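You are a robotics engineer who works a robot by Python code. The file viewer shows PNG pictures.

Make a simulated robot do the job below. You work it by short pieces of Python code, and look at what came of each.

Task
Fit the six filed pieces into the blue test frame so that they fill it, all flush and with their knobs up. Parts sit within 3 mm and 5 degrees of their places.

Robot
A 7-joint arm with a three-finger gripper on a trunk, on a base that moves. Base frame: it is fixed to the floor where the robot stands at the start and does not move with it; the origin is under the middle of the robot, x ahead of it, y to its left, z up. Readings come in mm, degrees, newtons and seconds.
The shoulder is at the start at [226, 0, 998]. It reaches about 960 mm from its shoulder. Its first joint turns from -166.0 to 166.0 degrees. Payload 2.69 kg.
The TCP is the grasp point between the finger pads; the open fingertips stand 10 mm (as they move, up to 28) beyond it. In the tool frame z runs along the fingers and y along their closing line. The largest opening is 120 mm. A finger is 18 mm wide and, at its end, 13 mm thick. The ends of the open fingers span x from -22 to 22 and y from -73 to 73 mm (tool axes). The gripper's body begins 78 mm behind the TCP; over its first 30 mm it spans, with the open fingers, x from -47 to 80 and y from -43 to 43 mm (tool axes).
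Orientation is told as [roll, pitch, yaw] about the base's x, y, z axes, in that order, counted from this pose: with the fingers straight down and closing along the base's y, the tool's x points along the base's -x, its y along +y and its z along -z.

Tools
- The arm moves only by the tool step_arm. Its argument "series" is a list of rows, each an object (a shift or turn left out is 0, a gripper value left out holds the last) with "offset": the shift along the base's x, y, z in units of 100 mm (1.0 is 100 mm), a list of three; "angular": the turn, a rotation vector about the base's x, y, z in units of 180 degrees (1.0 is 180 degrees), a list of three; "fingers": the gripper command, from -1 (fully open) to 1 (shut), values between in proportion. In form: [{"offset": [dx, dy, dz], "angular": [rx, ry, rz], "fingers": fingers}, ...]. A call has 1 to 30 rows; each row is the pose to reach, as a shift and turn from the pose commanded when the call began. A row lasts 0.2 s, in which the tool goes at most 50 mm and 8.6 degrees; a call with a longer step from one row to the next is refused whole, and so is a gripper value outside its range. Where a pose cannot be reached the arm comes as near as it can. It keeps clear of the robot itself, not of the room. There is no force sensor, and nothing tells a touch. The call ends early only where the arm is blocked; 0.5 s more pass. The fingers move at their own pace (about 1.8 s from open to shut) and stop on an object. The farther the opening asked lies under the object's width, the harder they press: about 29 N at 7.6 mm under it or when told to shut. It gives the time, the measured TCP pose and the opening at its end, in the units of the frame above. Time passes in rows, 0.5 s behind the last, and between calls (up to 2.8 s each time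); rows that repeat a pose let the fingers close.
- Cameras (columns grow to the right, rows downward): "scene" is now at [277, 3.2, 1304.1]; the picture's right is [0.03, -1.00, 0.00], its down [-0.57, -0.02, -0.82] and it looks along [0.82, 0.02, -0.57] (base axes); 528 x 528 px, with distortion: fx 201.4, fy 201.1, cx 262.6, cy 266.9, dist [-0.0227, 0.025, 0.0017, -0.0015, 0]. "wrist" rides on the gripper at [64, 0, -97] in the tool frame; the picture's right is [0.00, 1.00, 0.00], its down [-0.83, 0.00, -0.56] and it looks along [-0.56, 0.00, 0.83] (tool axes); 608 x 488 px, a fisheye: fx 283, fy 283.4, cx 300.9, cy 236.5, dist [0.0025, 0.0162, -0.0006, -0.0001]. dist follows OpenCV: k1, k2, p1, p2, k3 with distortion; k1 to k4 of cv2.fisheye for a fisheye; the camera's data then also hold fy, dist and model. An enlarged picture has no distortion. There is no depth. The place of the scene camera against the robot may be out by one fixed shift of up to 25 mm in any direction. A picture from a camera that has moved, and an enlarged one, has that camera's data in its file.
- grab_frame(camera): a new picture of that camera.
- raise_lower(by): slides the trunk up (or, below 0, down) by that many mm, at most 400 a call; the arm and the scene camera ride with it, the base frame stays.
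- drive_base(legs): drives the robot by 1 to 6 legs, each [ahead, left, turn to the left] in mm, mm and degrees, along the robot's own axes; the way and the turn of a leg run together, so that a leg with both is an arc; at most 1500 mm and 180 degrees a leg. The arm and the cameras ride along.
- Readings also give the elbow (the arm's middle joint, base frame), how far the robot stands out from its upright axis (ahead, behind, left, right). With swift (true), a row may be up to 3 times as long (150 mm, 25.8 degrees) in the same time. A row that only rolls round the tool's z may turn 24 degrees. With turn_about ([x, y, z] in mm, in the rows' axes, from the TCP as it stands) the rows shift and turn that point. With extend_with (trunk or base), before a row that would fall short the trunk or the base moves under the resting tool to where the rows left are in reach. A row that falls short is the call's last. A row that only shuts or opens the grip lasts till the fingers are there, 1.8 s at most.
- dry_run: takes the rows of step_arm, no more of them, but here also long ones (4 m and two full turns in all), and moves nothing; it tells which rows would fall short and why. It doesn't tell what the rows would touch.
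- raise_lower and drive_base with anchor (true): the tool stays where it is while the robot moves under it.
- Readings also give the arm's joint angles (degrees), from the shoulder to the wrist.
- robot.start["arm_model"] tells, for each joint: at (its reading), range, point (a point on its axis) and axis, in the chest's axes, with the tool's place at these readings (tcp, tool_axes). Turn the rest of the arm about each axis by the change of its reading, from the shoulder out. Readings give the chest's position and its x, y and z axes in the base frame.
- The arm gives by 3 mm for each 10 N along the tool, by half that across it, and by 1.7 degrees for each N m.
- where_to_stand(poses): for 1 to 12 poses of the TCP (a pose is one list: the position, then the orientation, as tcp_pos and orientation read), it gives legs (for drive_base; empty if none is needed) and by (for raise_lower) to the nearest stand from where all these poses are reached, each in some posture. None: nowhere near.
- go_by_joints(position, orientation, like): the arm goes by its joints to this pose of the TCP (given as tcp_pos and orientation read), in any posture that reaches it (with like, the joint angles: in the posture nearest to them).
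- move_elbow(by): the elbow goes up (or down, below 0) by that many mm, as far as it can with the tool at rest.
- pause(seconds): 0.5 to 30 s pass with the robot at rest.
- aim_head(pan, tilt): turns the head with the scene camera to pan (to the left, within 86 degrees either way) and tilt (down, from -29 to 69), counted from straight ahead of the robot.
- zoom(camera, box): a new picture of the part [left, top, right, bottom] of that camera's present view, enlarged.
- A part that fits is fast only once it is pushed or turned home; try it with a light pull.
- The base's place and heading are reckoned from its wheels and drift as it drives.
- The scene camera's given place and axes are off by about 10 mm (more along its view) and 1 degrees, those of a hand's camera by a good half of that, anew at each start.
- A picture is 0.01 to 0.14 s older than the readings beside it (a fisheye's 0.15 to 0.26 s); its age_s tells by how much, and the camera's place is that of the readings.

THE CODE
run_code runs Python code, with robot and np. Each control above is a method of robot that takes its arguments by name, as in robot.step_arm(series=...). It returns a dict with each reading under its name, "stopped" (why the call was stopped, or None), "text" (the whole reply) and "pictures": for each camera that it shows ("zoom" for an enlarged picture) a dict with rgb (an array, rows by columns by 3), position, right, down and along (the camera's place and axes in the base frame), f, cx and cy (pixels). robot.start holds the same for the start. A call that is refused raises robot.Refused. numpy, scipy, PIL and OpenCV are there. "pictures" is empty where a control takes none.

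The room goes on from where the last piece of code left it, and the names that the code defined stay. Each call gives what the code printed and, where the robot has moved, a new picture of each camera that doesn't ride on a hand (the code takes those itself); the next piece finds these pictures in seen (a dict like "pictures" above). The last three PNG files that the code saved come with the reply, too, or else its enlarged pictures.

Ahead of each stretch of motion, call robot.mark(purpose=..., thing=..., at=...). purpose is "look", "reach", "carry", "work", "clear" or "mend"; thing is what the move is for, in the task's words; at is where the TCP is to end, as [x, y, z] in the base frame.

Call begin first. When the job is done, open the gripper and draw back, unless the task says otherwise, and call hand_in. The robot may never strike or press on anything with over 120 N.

Request:
begin()

```text
The code runs in /workdir/runs/start0.
clock: 0.0
tcp_pos: [509.9, 144.3, 1100.7]
orientation: [0.0, 0.0, -0.1]
width: 120.1
joint angles: [39.7, 116.2, -49.7, 111.2, -47.8, 112.4, -90.0]
elbow: [482.8, -183.1, 1176.8]
trunk travel left (down, up): [-575.0, 38.0]
robot x, y, heading: [-2.5, 0.8, 0.0]
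stands out: [573.0, 306.0, 306.0, 306.0]
chest position: [125.4, 0.1, 997.9]
chest axes: [[1.0, 0.0, 0.0], [0.0, 1.0, 0.0], [0.0, 0.0, 1.0]]
head pan, tilt: [1.5, 34.9]
at 0 s; pictures: scene
```

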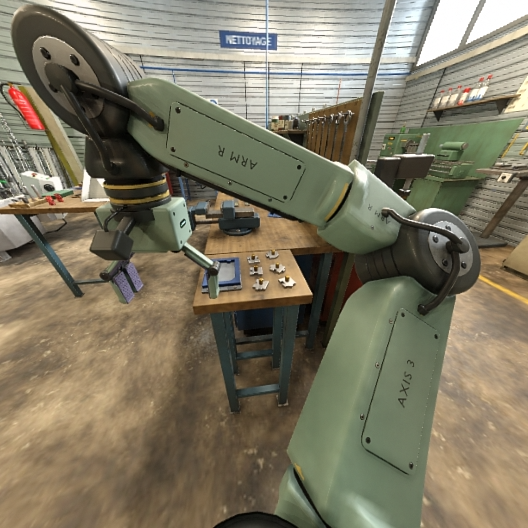

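```python
print(robot.start.keys())
for k,v in robot.start.items():
    if k!='pictures': print(k, v)
p=robot.start['pictures']['scene']
print({k:v for k,v in p.items() if k!='rgb'})
z=robot.zoom(camera='scene', box=[190,225,320,325])
print(z['text'])
print({k:v for k,v in z['pictures']['zoom'].items() if k!='rgb'})
w=robot.grab_frame(camera='wrist')
print({k:v for k,v in w['pictures']['wrist'].items() if k!='rgb'})
from PIL import Image
Image.fromarray(w['pictures']['wrist']['rgb']).save('w.png')
Image.fromarray(z['pictures']['zoom']['rgb']).save('z.png')
```

```text
dict_keys(['stopped', 'text', 'clock', 'tcp_pos', 'orientation', 'width', 'joint angles', 'elbow', 'trunk travel left (down, up)', 'robot x, y, heading', 'stands out', 'chest position', 'chest axes', 'head pan, tilt', 'pictures', 'arm_model'])
stopped None
text clock: 0.0
tcp_pos: [509.9, 144.3, 1100.7]
orientation: [0.0, 0.0, -0.1]
width: 120.1
joint angles: [39.7, 116.2, -49.7, 111.2, -47.8, 112.4, -90.0]
elbow: [482.8, -183.1, 1176.8]
trunk travel left (down, up): [-575.0, 38.0]
robot x, y, heading: [-2.5, 0.8, 0.0]
stands out: [573.0, 306.0, 306.0, 306.0]
chest position: [125.4, 0.1, 997.9]
chest axes: [[1.0, 0.0, 0.0], [0.0, 1.0, 0.0], [0.0, 0.0, 1.0]]
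head pan, tilt: [1.5, 34.9]
clock 0.0
tcp_pos [509.9, 144.3, 1100.7]
orientation [0.0, 0.0, -0.1]
width 120.1
joint angles [39.7, 116.2, -49.7, 111.2, -47.8, 112.4, -90.0]
elbow [482.8, -183.1, 1176.8]
trunk travel left (down, up) [-575.0, 38.0]
robot x, y, heading [-2.5, 0.8, 0.0]
stands out [573.0, 306.0, 306.0, 306.0]
chest position [125.4, 0.1, 997.9]
chest axes [[1.0, 0.0, 0.0], [0.0, 1.0, 0.0], [0.0, 0.0, 1.0]]
head pan, tilt [1.5, 34.9]
arm_model {'at': [39.72, 116.17, -49.68, 111.22, -47.79, 112.42, -90.0], 'range': [[-164.0, 164.0], [-66.0, 124.0], [-147.0, 147.0], [2.0, 147.0], [-164.0, 164.0], [-115.0, 115.0], [-172.0, 172.0]], 'point': [[100.0, 0.0, 100.0], [100.0, 0.0, 0.0], [174.6, -61.9, 47.6], [358.0, -179.3, 179.3], [384.1, -81.9, 245.2], [384.0, 144.3, 338.6], [384.0, 144.4, 268.6]], 'axis': [[0.0, 0.0, -1.0], [-0.639, -0.7692, 0.0], [0.6903, -0.5735, 0.4411], [-0.6722, -0.2828, 0.6843], [-0.0003, 0.9243, 0.3817], [-1.0, -0.0001, -0.0005], [0.0005, 0.0004, -1.0]], 'slides': [False, False, False, False, False, False, False], 'tcp': [384.1, 144.4, 103.2], 'tool_axes': [[-1.0, 0.0, -0.0005], [0.0, 1.0, 0.0004], [0.0005, 0.0004, -1.0]]}
{'position': array([ 277. ,    3.2, 1304.1]), 'right': array([ 0.0266, -0.9996,  0.    ]), 'down': array([-0.5716, -0.0152, -0.8204]), 'along': array([ 0.8201,  0.0218, -0.5718]), 'f': 201.4, 'cx': 262.6, 'cy': 266.9, 'fy': 201.1, 'dist': array([-0.0227,  0.025 ,  0.0017, -0.0015,  0.    ]), 'model': 'radial', 'age_s': 0.035}
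4.05 times; it has an f, cx and cy of its own
{'position': array([ 277. ,    3.2, 1304.1]), 'right': array([ 0.0266, -0.9996,  0.    ]), 'down': array([-0.5716, -0.0152, -0.8204]), 'along': array([ 0.8201,  0.0218, -0.5718]), 'f': 815.1, 'cx': 294.5, 'cy': 231.4, 'age_s': 0.035}
{'position': array([ 445.9,  144.5, 1197.6]), 'right': array([-4.9e-03,  1.0e+00,  3.0e-04]), 'down': array([0.83  , 0.0039, 0.5577]), 'along': array([ 0.5577,  0.003 , -0.83  ]), 'f': 283.0, 'cx': 300.9, 'cy': 236.5, 'fy': 283.4, 'dist': array([ 0.0025,  0.0162, -0.0006, -0.0001]), 'model': 'fisheye', 'age_s': 0.215}
at 0 s; pictures: w.png, z.png
```

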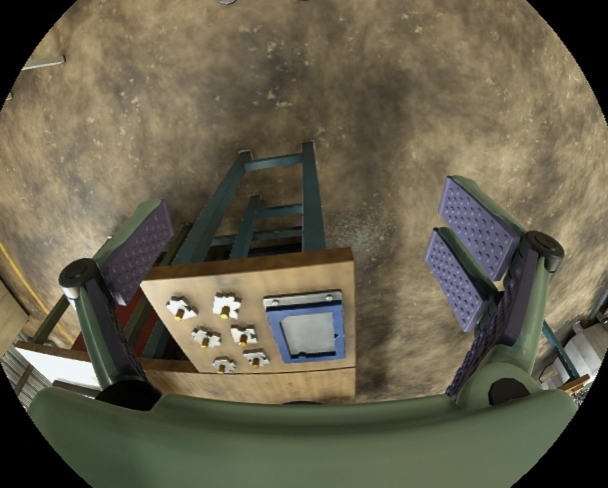

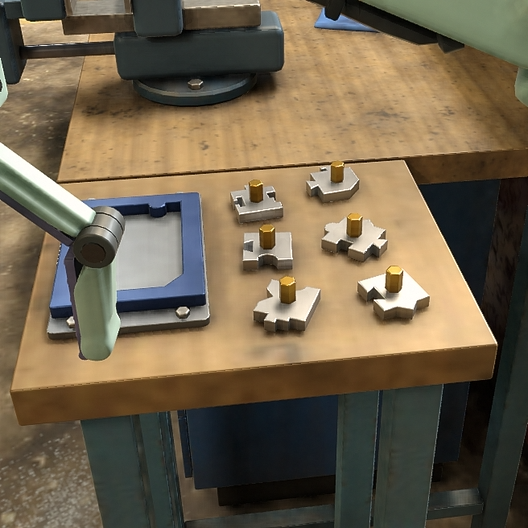

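```python
import pickle, cv2
def cam(p): return {k:v for k,v in p.items() if k!='rgb'}
def Z(camera, box, name=None):
    z=robot.zoom(camera=camera, box=box)
    p=z['pictures']['zoom']
    if name: Image.fromarray(p['rgb']).save(name)
    print(z['text'], p['rgb'].shape, cam(p))
    return p
w0a=Z('wrist',[150,265,280,385],'a.png')
w0b=Z('wrist',[245,270,365,380],'b.png')
s0a=Z('scene',[235,240,310,315],'c.png')
```

```text
3.70 times; it has an f, cx and cy of its own (608, 608, 3) {'position': array([ 445.9,  144.5, 1197.6]), 'right': array([-4.9e-03,  1.0e+00,  3.0e-04]), 'down': array([0.83  , 0.0039, 0.5577]), 'along': array([ 0.5577,  0.003 , -0.83  ]), 'f': 1046.9, 'cx': 685.7, 'cy': -86.0, 'age_s': 0.215}
4.56 times; it has an f, cx and cy of its own (608, 608, 3) {'position': array([ 445.9,  144.5, 1197.6]), 'right': array([-4.9e-03,  1.0e+00,  3.0e-04]), 'down': array([0.83  , 0.0039, 0.5577]), 'along': array([ 0.5577,  0.003 , -0.83  ]), 'f': 1290.2, 'cx': 282.3, 'cy': -136.8, 'age_s': 0.215}
7.01 times; it has an f, cx and cy of its own (528, 528, 3) {'position': array([ 277. ,    3.2, 1304.1]), 'right': array([ 0.0266, -0.9996,  0.    ]), 'down': array([-0.5716, -0.0152, -0.8204]), 'along': array([ 0.8201,  0.0218, -0.5718]), 'f': 1412.2, 'cx': 193.9, 'cy': 189.6, 'age_s': 0.035}
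at 0 s; pictures: a.png, b.png, c.png
```

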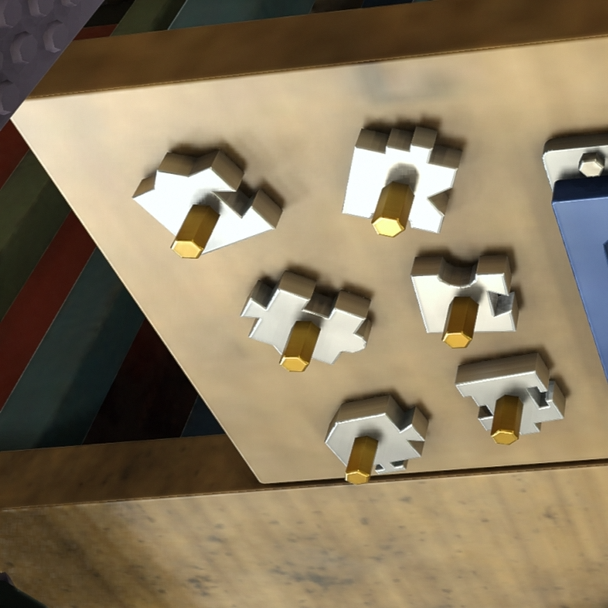

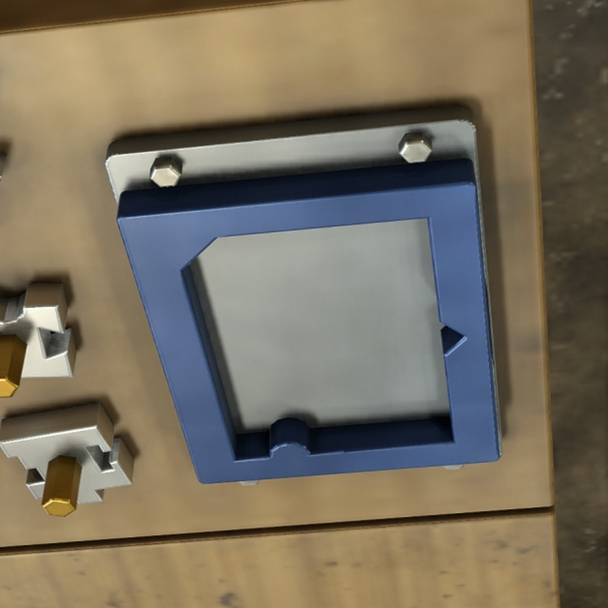

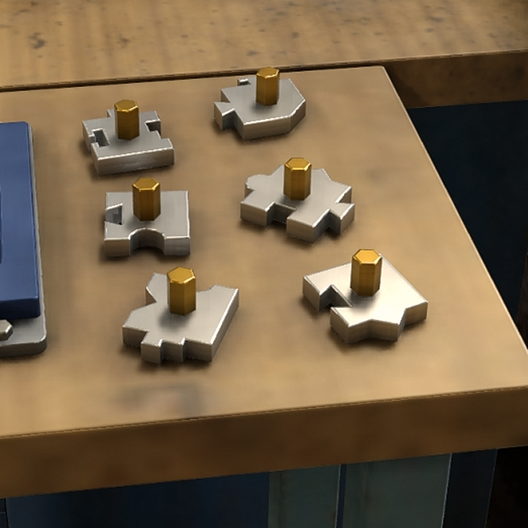

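```python
def ray(p,u,v):
    d=np.array(p['along'])+ (u-p['cx'])/p['f']*np.array(p['right'])+(v-p['cy'])/p.get('fy',p['f'])*np.array(p['down'])
    return np.array(p['position'],float), d/np.linalg.norm(d)
def tri(obs):
    A=np.zeros((3,3));b=np.zeros(3)
    R=[ray(*o) for o in obs]
    for o,d in R:
        M=np.eye(3)-np.outer(d,d);A+=M;b+=M@o
    X=np.linalg.solve(A,b)
    return X,[np.linalg.norm(np.cross(X-o,d)) for o,d in R]
def onz(p,u,v,z):
    o,d=ray(p,u,v); return o+d*(z-o[2])/d[2]
np.set_printoptions(precision=1,suppress=True)
for a,c in [((187,246),(366,256)),((388,224),(181,274)),((294,362),(297,163)),((457,339),(146,183)),((358,476),(267,72)),((505,436),(126,104)),((260,483),(384,67))]:
    print(tri([(w0a,*a),(s0a,*c)]))
s0b=Z('scene',[190,240,265,315],'a.png')
s0c=Z('scene',[170,170,370,370],'b.png')
```

```text
(array([806. , -63.6, 905.2]), [np.float64(5.1899444862995905), np.float64(5.189944486299522)])
(array([794.2,  22.4, 902.5]), [np.float64(5.6243120852126935), np.float64(5.624312085212473)])
(array([881.2, -33.2, 908.3]), [np.float64(6.553661068694216), np.float64(6.553661068694351)])
(array([864.9,  43.2, 906.6]), [np.float64(7.191940176332614), np.float64(7.191940176332602)])
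(array([968.7, -18.2, 912.5]), [np.float64(8.018427066352457), np.float64(8.018427066352215)])
(array([933.8,  58.5, 911.6]), [np.float64(7.9749183758581665), np.float64(7.974918375858378)])
(array([1029.9,  -90.8,  883. ]), [np.float64(9.153989975645437), np.float64(9.153989975645597)])
7.02 times; it has an f, cx and cy of its own (528, 528, 3) {'position': array([ 277. ,    3.2, 1304.1]), 'right': array([ 0., -1.,  0.]), 'down': array([-0.6, -0. , -0.8]), 'along': array([ 0.8,  0. , -0.6]), 'f': 1413.8, 'cx': 510.6, 'cy': 189.9, 'age_s': 0.035}
2.62 times; it has an f, cx and cy of its own (528, 528, 3) {'position': array([ 277. ,    3.2, 1304.1]), 'right': array([ 0., -1.,  0.]), 'down': array([-0.6, -0. , -0.8]), 'along': array([ 0.8,  0. , -0.6]), 'f': 527.4, 'cx': 243.6, 'cy': 256.7, 'age_s': 0.035}
at 0 s; pictures: a.png, b.png
```

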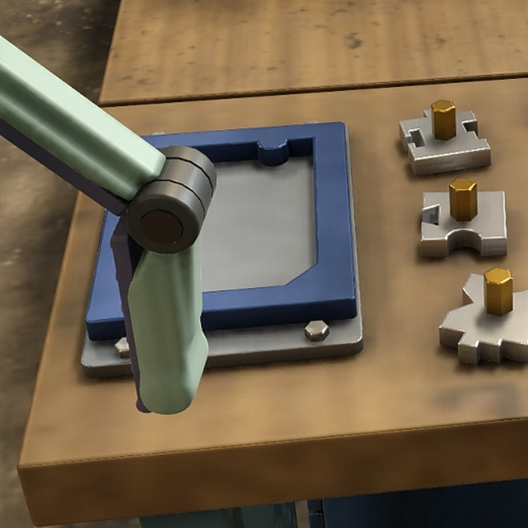

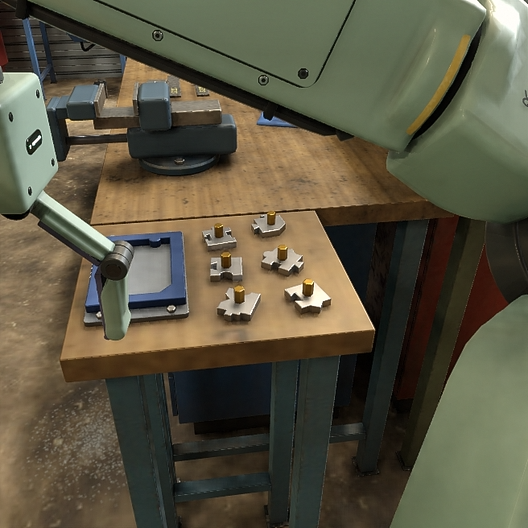

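```python
robot.mark(purpose='reach', thing='the six filed pieces and the blue test frame', at=[730,144,1100])
r=robot.drive_base(legs=[[220,0,0]])
print(r['text'])
w=robot.grab_frame(camera='wrist')
Image.fromarray(w['pictures']['wrist']['rgb']).save('w.png')
np.set_printoptions(precision=4,suppress=True)
print(cam(w['pictures']['wrist']))
```

```text
clock: 2.0
tcp_pos: [736.1, 145.4, 1101.2]
orientation: [0.0, 0.0, 0.0]
width: 120.1
joint angles: [39.7, 116.2, -49.7, 111.2, -47.8, 112.4, -90.0]
elbow: [711.9, -179.4, 1176.8]
trunk travel left (down, up): [-575.0, 38.0]
robot x, y, heading: [223.8, 5.6, 0.4]
stands out: [573.0, 306.0, 306.0, 306.0]
chest position: [350.8, 1.6, 997.8]
chest axes: [[1.0, 0.0015, -0.0003], [-0.0015, 1.0, 0.0], [0.0003, 0.0, 1.0]]
head pan, tilt: [1.5, 34.9]
{'position': array([ 671.8,  146. , 1198. ]), 'right': array([-0.008 ,  1.    , -0.0006]), 'down': array([0.8307, 0.007 , 0.5566]), 'along': array([ 0.5566,  0.004 , -0.8308]), 'f': 283.0, 'cx': 300.9, 'cy': 236.5, 'fy': 283.4, 'dist': array([ 0.0025,  0.0162, -0.0006, -0.0001]), 'model': 'fisheye', 'age_s': 0.205}
at 2 s; pictures: scene, w.png
```

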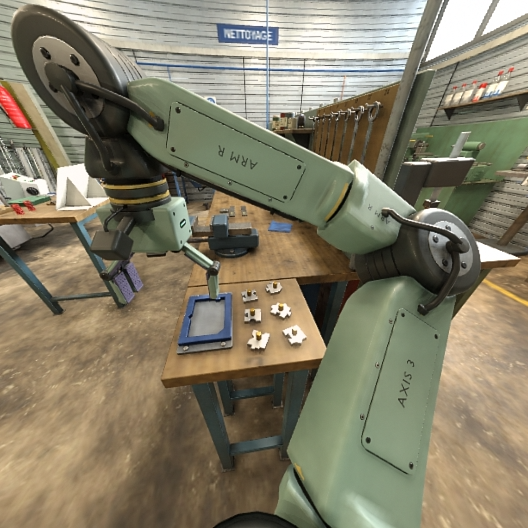

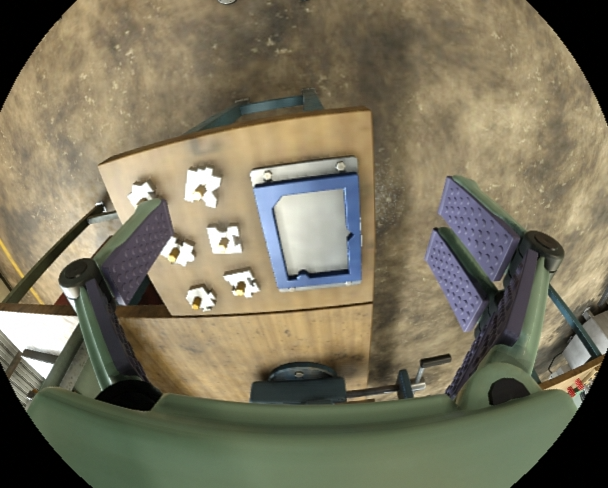

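```python
DB={}
last=r
def Z(camera, box, key, name=None):
    z=robot.zoom(camera=camera, box=[float(b) for b in box])
    p=dict(z['pictures']['zoom'])
    p['camera']=camera; p['tcp']=np.array(last['tcp_pos']); p['ori']=np.array(last['orientation']); p['box']=box
    DB[key]=p
    if name: Image.fromarray(p['rgb']).save(name)
    print(key, z['text'], p['rgb'].shape, p['f'],p['cx'],p['cy'])
    return p
print(robot.zoom(camera='wrist',box=[240,150,380,300]).keys())
Z('wrist',[240,150,380,300],'w1f','a.png')
Z('wrist',[120,155,270,320],'w1p','b.png')
Z('scene',[230,272,318,360],'s1p','c.png')
Z('scene',[162,280,250,368],'s1f')
print(cam(DB['s1p']))
```

```text
dict_keys(['stopped', 'text', '3.85 times; it has an f, cx and cy of its own', 'pictures'])
w1f 3.85 times; it has an f, cx and cy of its own (608, 608, 3) 1090.1 265.2 352.4
w1p 3.08 times; it has an f, cx and cy of its own (608, 608, 3) 872.9 685.7 299.9
s1p 5.97 times; it has an f, cx and cy of its own (528, 528, 3) 1202.3 195.0 -30.5
s1f 5.98 times; it has an f, cx and cy of its own (528, 528, 3) 1203.5 602.6 -78.1
{'position': array([ 503.1,    4.2, 1304. ]), 'right': array([ 0.0281, -0.9996,  0.    ]), 'down': array([-0.5719, -0.0161, -0.8202]), 'along': array([ 0.8199,  0.0231, -0.5721]), 'f': 1202.3, 'cx': 195.0, 'cy': -30.5, 'age_s': 0.025, 'camera': 'scene', 'tcp': array([ 736.1,  145.4, 1101.2]), 'ori': array([0., 0., 0.]), 'box': [230, 272, 318, 360]}
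at 2 s; pictures: a.png, b.png, c.png
```

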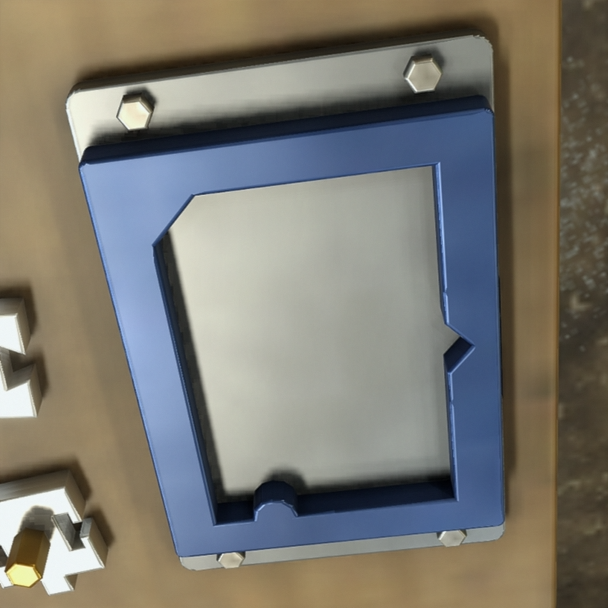

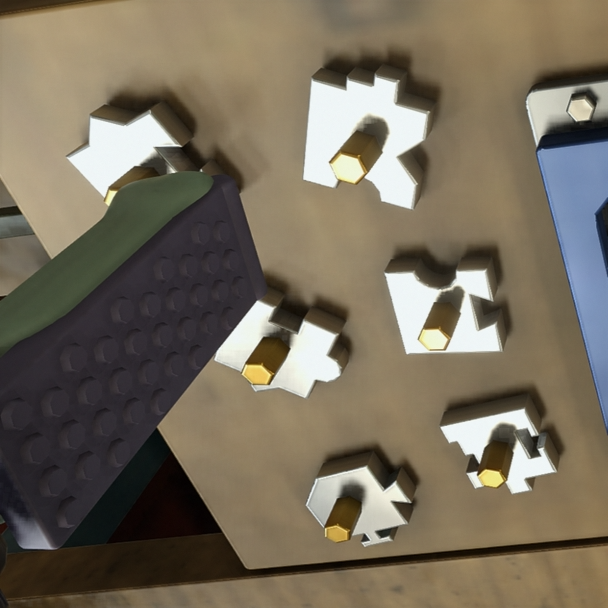

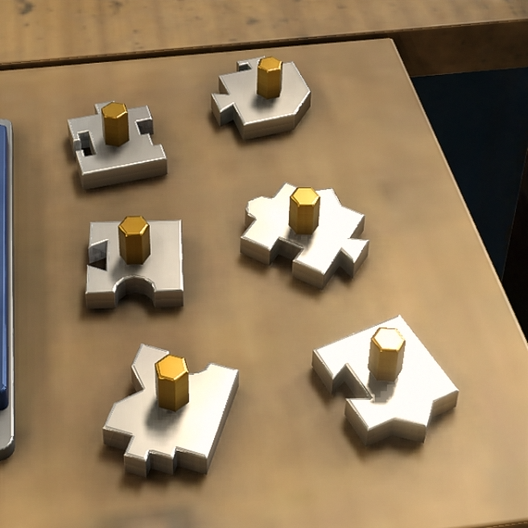

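```python
np.set_printoptions(precision=1,suppress=True)
w1p=DB['w1p'];s1p=DB['s1p'];w1f=DB['w1f']
# knob tops
K={'B':[(w0a,388,224),(w1p,348,167),(s0a,181,274),(s1p,172,366)],
   'C':[(w0a,294,362),(w1p,257,373),(s0a,297,163),(s1p,304,195)],
   'D':[(w0a,457,339),(w1p,433,339),(s0a,146,183),(s1p,133,224)],
   'E':[(w0a,358,476),(w1p,337,533),(s0a,267,72),(s1p,270,63)],
   'F':[(w0a,505,436),(w1p,490,478),(s0a,126,104),(s1p,115,109)]}
for k,o in K.items():
    print(k,'wrist-wrist',tri(o[:2])[0],'scene-scene',tri(o[2:])[0],'w1-s1',tri([o[1],o[3]])[0],np.array(tri([o[1],o[3]])[1]))
for a,b in [((429,218),(437,165)),((216,237),(194,196)),((182,269),(154,246)),((235,460),(217,523)),((454,442),(456,498)),((466,337),(475,345))]:
    print(tri([(w0b,*a),(w1f,*b)]))
def proj(p,X):
    X=np.asarray(X,float)-np.array(p['position'])
    zc=X@np.array(p['along'])
    return np.stack([p['cx']+p['f']*(X@np.array(p['right']))/zc, p['cy']+p.get('fy',p['f'])*(X@np.array(p['down']))/zc],-1)
def rect(p,z,x0,x1,y0,y1,s=4):
    # picture: up = +x, left = +y
    ys=y1-(np.arange(int((y1-y0)*s))+.5)/s; xs=x1-(np.arange(int((x1-x0)*s))+.5)/s
    Y,X=np.meshgrid(ys,xs)
    uv=proj(p,np.stack([X,Y,np.full_like(X,z)],-1)).astype(np.float32)
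    return cv2.remap(p['rgb'],uv[...,0],uv[...,1],cv2.INTER_CUBIC)
Image.fromarray(rect(s1p,880,750,1020,-120,110,4)).save('a.png')
Image.fromarray(rect(w1p,880,750,1020,-120,110,4)).save('b.png')
Image.fromarray(rect(w1f,885,750,1020,60,290,4)).save('c.png')
```

```text
B wrist-wrist [817.7  15.9 890.1] scene-scene [830.4  23.8 866.8] w1-s1 [812.2  20.9 895.3] [2.9 2.9]
C wrist-wrist [918.8 -45.6 891.3] scene-scene [937.6 -37.9 862.9] w1-s1 [906.3 -36.2 900.2] [3.9 3.9]
D wrist-wrist [897.7  37.3 892.9] scene-scene [916.   46.5 862.5] w1-s1 [889.   42.  897.5] [4.4 4.4]
E wrist-wrist [1022.3  -31.3  892.7] scene-scene [1050.3  -23.3  856.2] w1-s1 [1003.4  -22.2  901.6] [5.4 5.4]
F wrist-wrist [980.5  52.8 894. ] scene-scene [1004.2   63.1  859.2] w1-s1 [967.3  57.  899.2] [5.5 5.5]
(array([812.5, 200.1, 881.9]), [np.float64(0.6231933011250219), np.float64(0.6231933011250468)])
(array([824.5, 123.2, 880.6]), [np.float64(1.0922412548083755), np.float64(1.0922412548083018)])
(array([842.8, 109.7, 880.3]), [np.float64(0.8480620016753221), np.float64(0.8480620016752967)])
(array([961.6, 128.3, 884.3]), [np.float64(1.2210067083420946), np.float64(1.2210067083420568)])
(array([947.1, 219.6, 885.1]), [np.float64(0.7971389989440917), np.float64(0.7971389989441159)])
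(array([878.2, 219. , 884.2]), [np.float64(0.847076437139857), np.float64(0.8470764371397629)])
at 2 s; pictures: a.png, b.png, c.png
```

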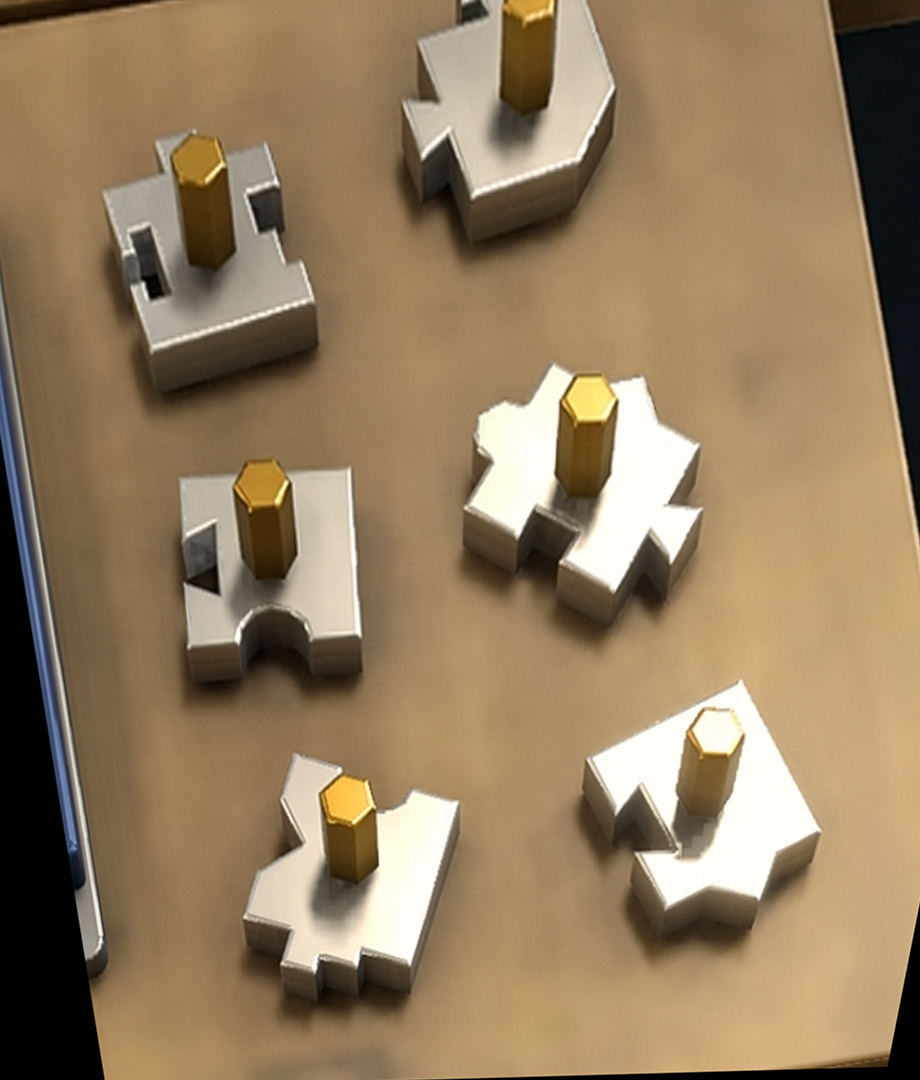

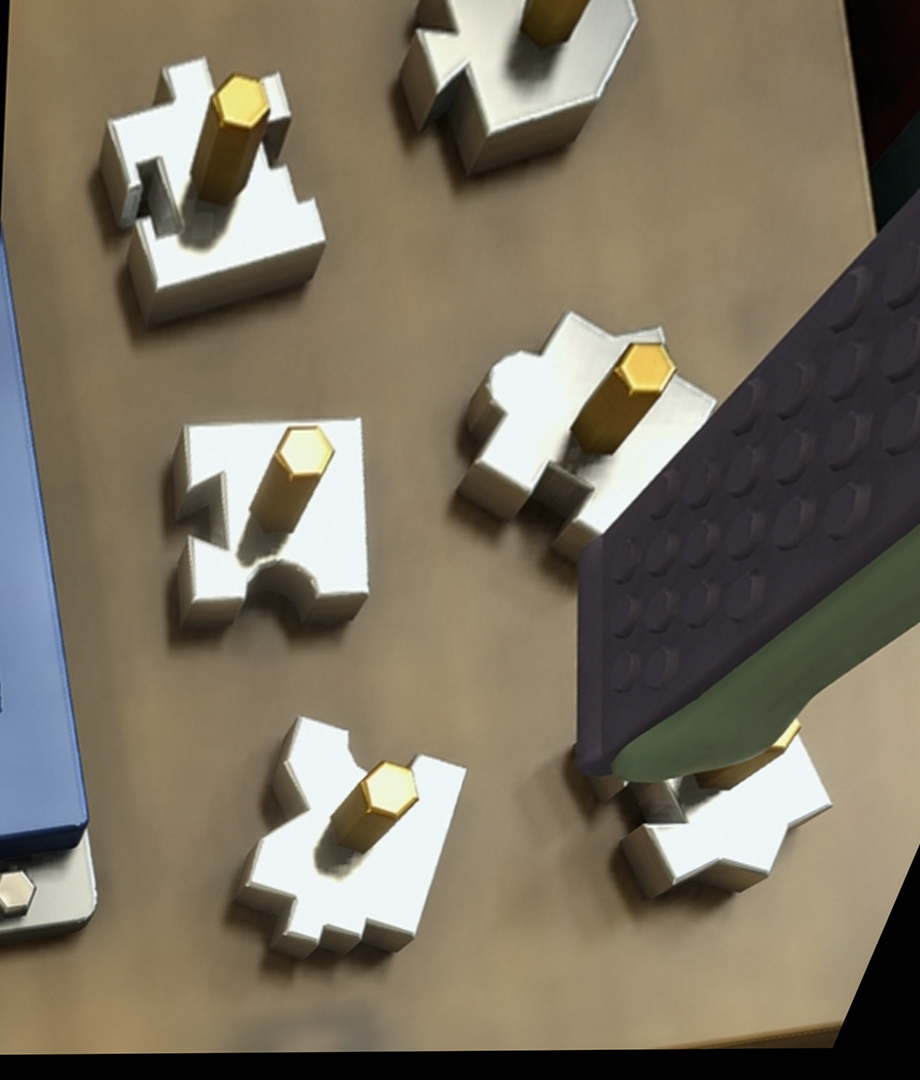

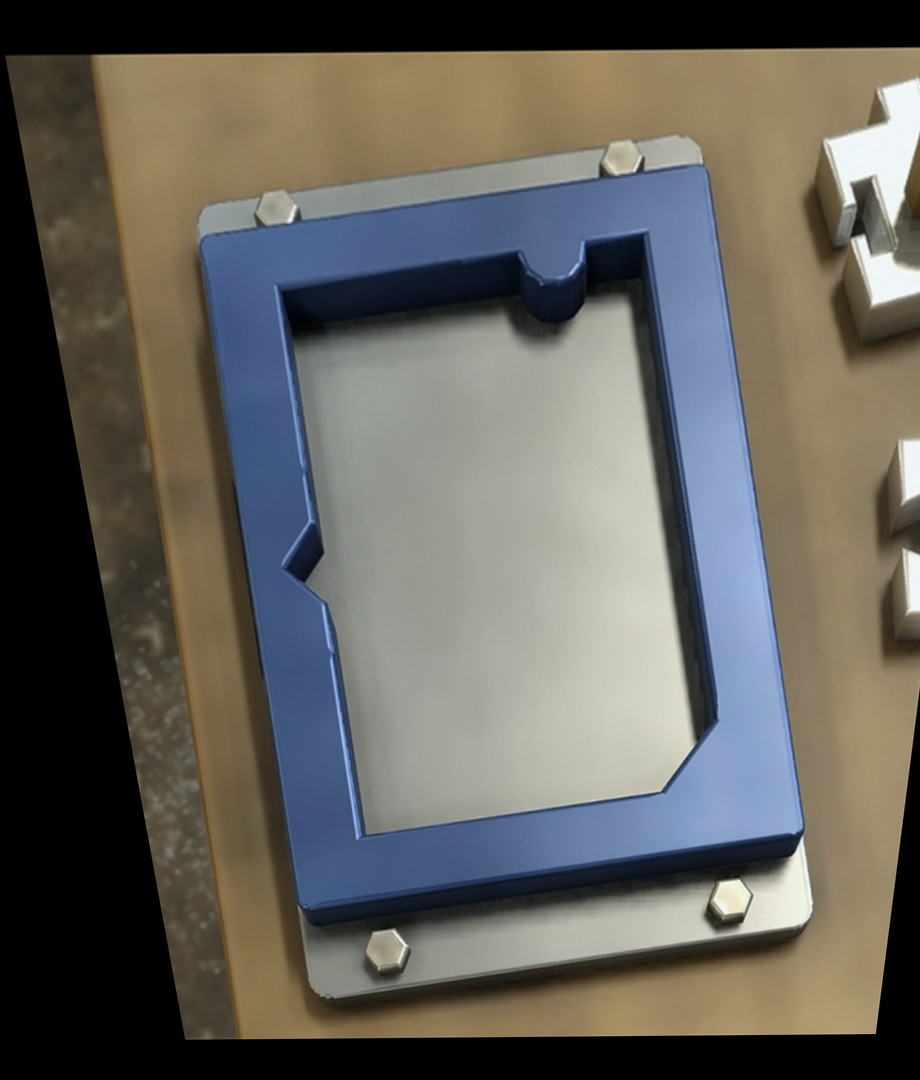

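```python
Z('wrist',[410,165,560,345],'fR0','a.png')
Z('wrist',[60,170,200,320],'fL0','b.png')
from scipy.spatial.transform import Rotation as Rot
R0=np.diag([-1.,1,-1])
def Rtool(ori): return Rot.from_euler('xyz',ori,degrees=True).as_matrix()@R0
np.set_printoptions(precision=4,suppress=True)
for p,t,o in [(w0a,robot.start['tcp_pos'],robot.start['orientation']),(DB['fR0'],last['tcp_pos'],last['orientation'])]:
    R=Rtool(o); print(R.T@(p['position']-np.array(t)), R.T@p['right'],R.T@p['down'],R.T@p['along'])
print(repr(DB['fR0']['position']),repr(DB['fR0']['right'].tolist()), last['tcp_pos'])
```

```text
fR0 2.24 times; it has an f, cx and cy of its own (608, 608, 3) 634.5 -258.0 237.2
fL0 2.70 times; it has an f, cx and cy of its own (608, 608, 3) 765.0 892.9 270.5
[ 64.0003   0.0883 -96.9   ] [ 0.0066  1.     -0.0003] [-0.83    0.0053 -0.5577] [-0.5577  0.004   0.83  ]
[ 64.3   0.6 -96.8] [0.008  1.     0.0006] [-0.8307  0.007  -0.5566] [-0.5566  0.004   0.8308]
array([ 671.8,  146. , 1198. ]) [-0.008, 1.0, -0.0006] [736.1, 145.4, 1101.2]
at 2 s; pictures: a.png, b.png
```

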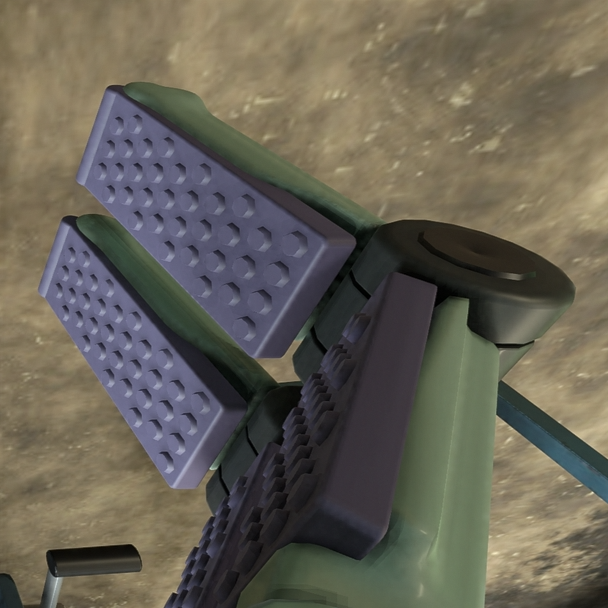

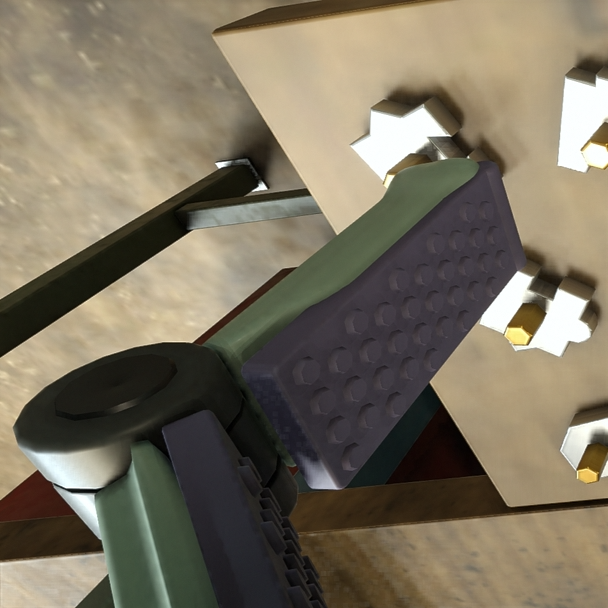

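```python
np.set_printoptions(precision=2,suppress=True)
Rn=np.array([[0.007,1,0],[-0.830,0.006,-0.557],[-0.557,0.004,0.830]]).T  # columns right, down, along in tool
U,_,Vt=np.linalg.svd(Rn);Rn=U@Vt
tn=np.array([64,0.3,-96.9])
def toolray(p,u,v,Rc=None,tc=None):
    Rc=Rn if Rc is None else Rc; tc=tn if tc is None else tc
    d=Rc@np.array([(u-p['cx'])/p['f'],(v-p['cy'])/p['f'],1]);return tc,d
def ony(p,u,v,y):
    o,d=toolray(p,u,v);return o+d*(y-o[1])/d[1]
for uv in [(107,87),(77,181),(68,217),(39,293),(330,243),(256,357),(224,410),(172,487)]: print(uv,ony(DB['fR0'],*uv,60.5))
for uv in [(497,163),(527,260),(270,372),(338,488)]: print(uv,ony(DB['fL0'],*uv,-60.5))
```

```text
(107, 87) [26.85 60.5   3.36]
(77, 181) [ 9.63 60.5   2.76]
(68, 217) [ 2.68 60.5   1.75]
(39, 293) [-15.87  60.5    2.64]
(330, 243) [ 27.89  60.5  -43.52]
(256, 357) [ 11.69  60.5  -43.35]
(224, 410) [  2.8   60.5  -43.51]
(172, 487) [-13.39  60.5  -43.12]
(497, 163) [ 11.49 -60.5   10.5 ]
(527, 260) [ -6.39 -60.5   10.5 ]
(270, 372) [ 13.44 -60.5  -40.09]
(338, 488) [ -3.45 -60.5  -40.14]
at 2 s; pictures: none, as the robot has not moved
```

```python
LOG=[]
cmd={'pos':np.array([736.0,145.2,1101.0]),'R':Rot.from_euler('z',0.0,degrees=True),'f':-1.0}
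def w2f(w): return float(np.clip(1-w/60.,-1,1))
def make_rows(path, n=None, vmax=38., wmax=7.5, fing=None, ease=True):
    # path: list of (pos, yaw) through which to pass, from the commanded pose; yaw unwrapped (deg)
    from scipy.interpolate import PchipInterpolator
    P=np.array([np.r_[cmd['pos'],cmd.get('yaw',0.)]]+[np.r_[p,y] for p,y in path],float)
    seg=np.maximum(np.linalg.norm(np.diff(P[:,:3],axis=0),axis=1)/vmax,np.abs(np.diff(P[:,3]))/wmax)
    seg=np.maximum(seg,1e-3)
    s=np.r_[0,np.cumsum(seg)]
    F=PchipInterpolator(s,P,axis=0) if len(P)>2 else (lambda t: P[0]+np.outer(t/s[-1],P[1]-P[0]))
    if n is None: n=int(np.ceil(s[-1]))+2
    while True:
        v=np.ones(n)
        if ease and n>=4: v[0]=.45; v[-1]=.3; v[-2]=.7
        t=np.cumsum(v)/v.sum()*s[-1]
        Q=F(t); D=np.diff(np.vstack([P[0],Q]),axis=0)
        if np.linalg.norm(D[:,:3],axis=1).max()<49 and np.abs(D[:,3]).max()<8.5: break
        n+=1
    rows=[]
    for i,q in enumerate(Q):
        row={'offset':[float(x) for x in (q[:3]-P[0,:3])/100],'angular':[0.,0.,float((q[3]-P[0,3])/180)]}
        row['fingers']=float(cmd['f'] if fing is None else (fing(i,n) if callable(fing) else fing))
        rows.append(row)
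    return rows,Q
def go(path,**k):
    global last
    rows,Q=make_rows(path,**k)
    r=robot.step_arm(series=rows)
    cmd['pos']=Q[-1,:3].copy();cmd['yaw']=Q[-1,3];cmd['f']=rows[-1]['fingers']
    last=r;LOG.append((dict(cmd),r['tcp_pos'],r['orientation'],r['width']))
    print('rows',len(rows),'stopped',r['stopped'],'cmd',cmd['pos'],round(cmd['yaw'],2),'read',r['tcp_pos'],r['orientation'],'w',r['width'],'J',r['joint angles'],'elbow',r['elbow'],'chest',r['chest position'])
    return r
def G(key,name='w.png'):
    p=dict(robot.grab_frame(camera='wrist')['pictures']['wrist']);p['camera']='wrist';p['tcp']=np.array(last['tcp_pos']);p['ori']=np.array(last['orientation'])
    DB[key]=p
    if name: Image.fromarray(p['rgb']).save(name)
    return p
DB['w1']=dict(w['pictures']['wrist']);DB['w1'].update(camera='wrist',tcp=np.array(last['tcp_pos']),ori=np.array(last['orientation']))
rows,Q=make_rows([([785,90,1030],5)])
print(robot.dry_run(series=rows)['text'])
robot.mark(purpose='reach',thing='filed piece with the round notch and stepped tab',at=[815,20,915])
r=go([([785,90,1030],5)])
print(r['text'])
G('w2');
```

```text
every row is in reach
rows 5 stopped None cmd [ 785.   90. 1030.] 5.0 read [785.0, 90.6, 1029.6] [0.1, 0.2, 4.8] w 120.1 J [50.3, 110.0, -57.4, 117.2, -55.8, 107.0, -106.6] elbow [688.4, -234.6, 1141.9] chest [352.6, -0.3, 1000.4]
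clock: 3.5
tcp_pos: [785.0, 90.6, 1029.6]
orientation: [0.1, 0.2, 4.8]
width: 120.1
joint angles: [50.3, 110.0, -57.4, 117.2, -55.8, 107.0, -106.6]
elbow: [688.4, -234.6, 1141.9]
joints allow a turn about the tool's z of: [280.0, -70.0]
trunk travel left (down, up): [-575.0, 38.0]
robot x, y, heading: [226.3, 2.2, 0.2]
stands out: [607.0, 306.0, 306.0, 306.0]
chest position: [352.6, -0.3, 1000.4]
chest axes: [[1.0, 0.0015, 0.0001], [-0.0015, 1.0, 0.0], [-0.0001, 0.0, 1.0]]
head pan, tilt: [1.5, 34.9]
at 3 s; pictures: scene, w.png
```

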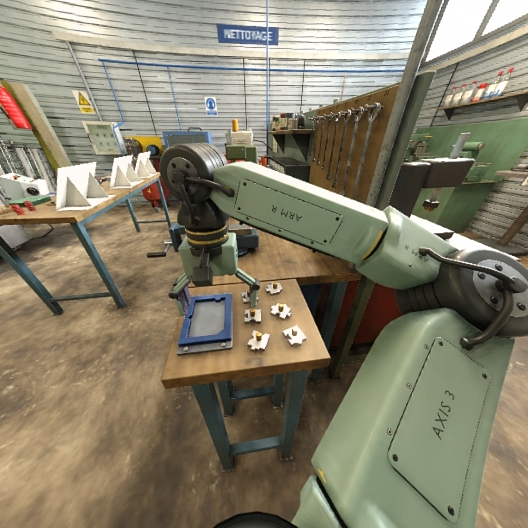

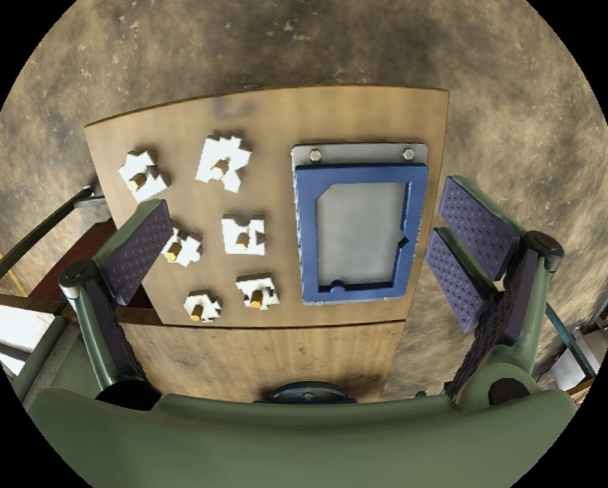

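```python
Z('wrist',[280,140,440,310],'w2f','a.png')
Z('wrist',[320,225,420,320],'w2f2')
Z('wrist',[305,150,420,255],'w2f1')
Z('wrist',[180,120,275,210],'w2B','b.png')
Z('wrist',[110,140,180,210],'w2A')
Z('wrist',[195,195,290,285],'w2D')
Z('wrist',[175,250,290,335],'w2EF','c.png')
Z('wrist',[140,205,225,290],'w2C')
Z('scene',[230,272,318,360],'s2p')
Z('scene',[162,280,250,368],'s2f');
```

```text
w2f 3.18 times; it has an f, cx and cy of its own (608, 608, 3) 899.7 87.6 347.6
w2f2 5.46 times; it has an f, cx and cy of its own (608, 608, 3) 1544.1 -104.5 87.8
w2f1 4.80 times; it has an f, cx and cy of its own (608, 608, 3) 1357.7 -19.7 484.2
w2B 5.48 times; it has an f, cx and cy of its own (608, 608, 3) 1551.2 750.4 737.8
w2A 5.70 times; it has an f, cx and cy of its own (608, 608, 3) 1614.3 1344.6 723.8
w2D 6.01 times; it has an f, cx and cy of its own (608, 608, 3) 1699.7 673.7 280.8
w2EF 4.68 times; it has an f, cx and cy of its own (608, 608, 3) 1324.4 659.1 14.8
w2C 5.79 times; it has an f, cx and cy of its own (608, 608, 3) 1639.7 1058.5 230.7
s2p 5.97 times; it has an f, cx and cy of its own (528, 528, 3) 1202.3 195.0 -30.5
s2f 5.98 times; it has an f, cx and cy of its own (528, 528, 3) 1203.5 602.6 -78.1
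at 3 s; pictures: a.png, b.png, c.png
```

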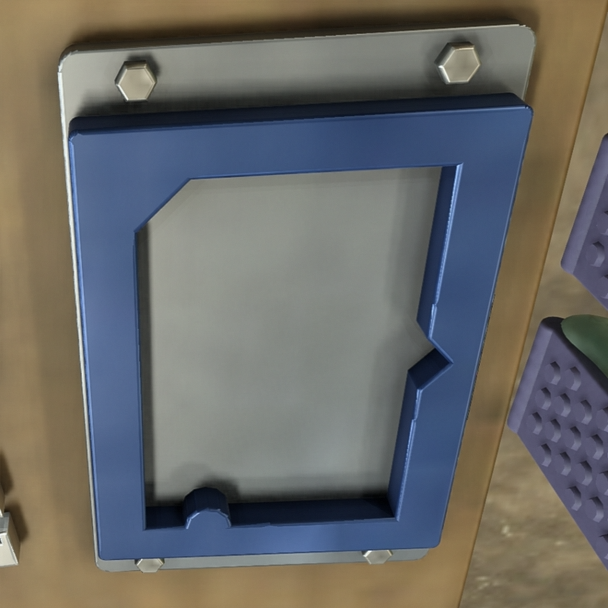

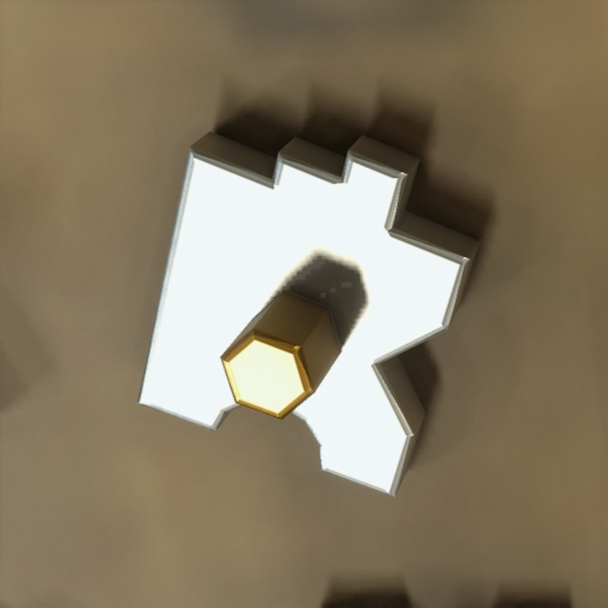

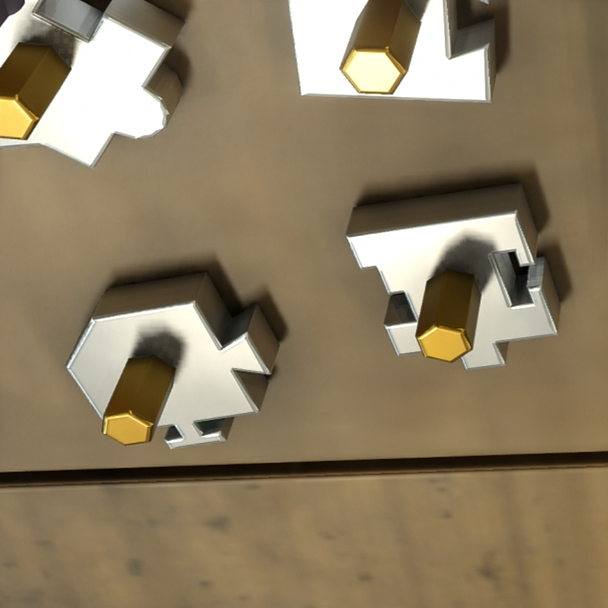

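```python
r=go([([812,20,968],-46.5)])
G('w3');
```

```text
rows 9 stopped None cmd [812.  20. 968.] -46.5 read [812.6, 19.4, 969.7] [0.1, 0.3, -46.2] w 120.1 J [64.7, 111.6, -67.2, 121.1, -59.4, 96.7, -71.0] elbow [621.3, -281.5, 1142.1] chest [353.0, 1.2, 998.4]
at 6 s; pictures: scene, w.png
```

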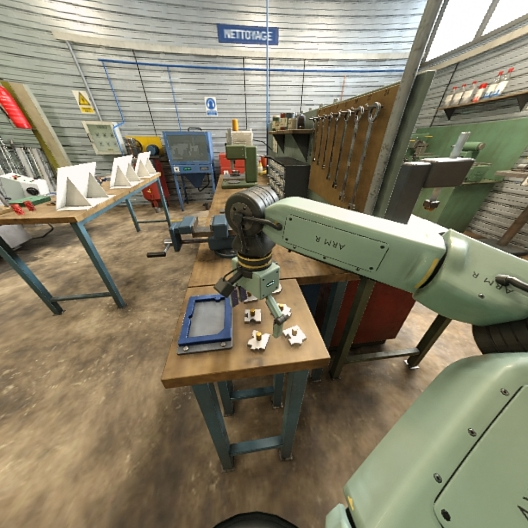

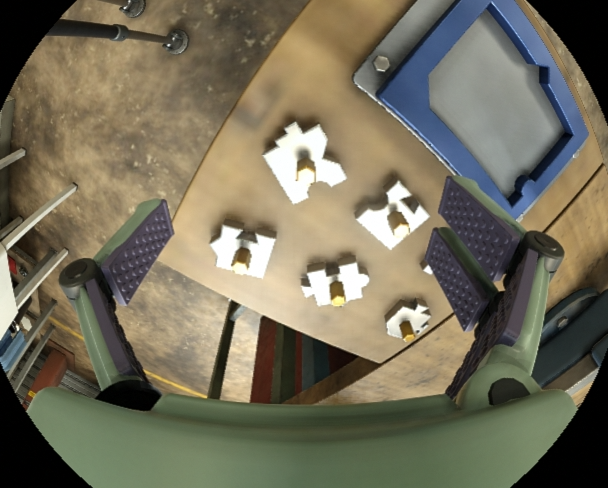

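```python
Z('wrist',[253,110,357,214],'w3B','a.png')
Z('wrist',[193,198,295,300],'w3A','b.png')
Z('wrist',[285,232,387,334],'w3C','c.png')
Z('wrist',[345,165,440,260],'w3D')
Z('wrist',[365,275,450,360],'w3E')
Z('wrist',[350,0,590,225],'w3f')
Z('scene',[205,240,320,355],'s3p');
```

```text
w3B 5.30 times; it has an f, cx and cy of its own (608, 608, 3) 1501.2 279.5 727.5
w3A 5.55 times; it has an f, cx and cy of its own (608, 608, 3) 1571.0 640.4 228.5
w3C 5.56 times; it has an f, cx and cy of its own (608, 608, 3) 1574.7 92.4 25.4
w3D 5.52 times; it has an f, cx and cy of its own (608, 608, 3) 1562.0 -246.4 452.3
w3E 5.48 times; it has an f, cx and cy of its own (608, 608, 3) 1551.2 -360.1 -204.6
w3f 1.02 times; it has an f, cx and cy of its own (608, 608, 3) 289.1 -12.1 619.7
s3p 4.57 times; it has an f, cx and cy of its own (528, 528, 3) 920.6 263.7 123.6
at 6 s; pictures: a.png, b.png, c.png
```

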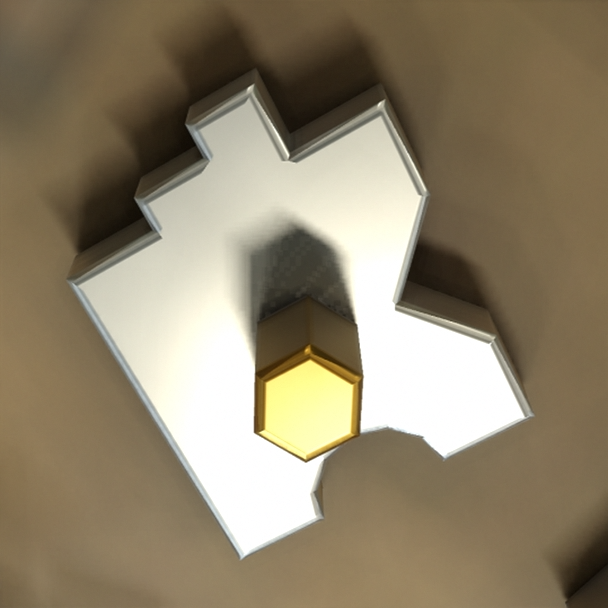

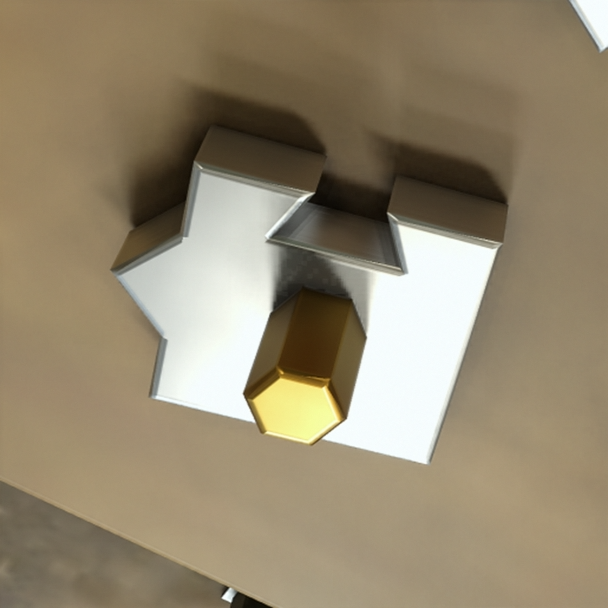

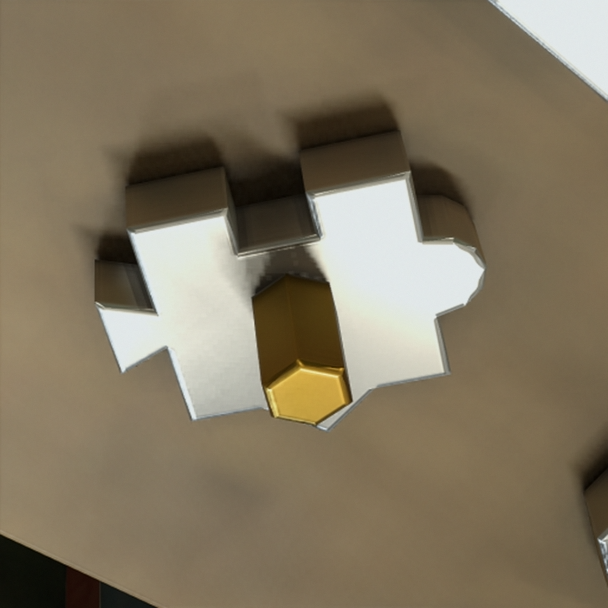

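```python
for k,n in [('w3D','a.png'),('w3E','b.png'),('w3f','c.png')]: Image.fromarray(DB[k]['rgb']).save(n)
pickle.dump(DB,open('db.pkl','wb'))
```

```text
at 6 s; pictures: a.png, b.png, c.png
```

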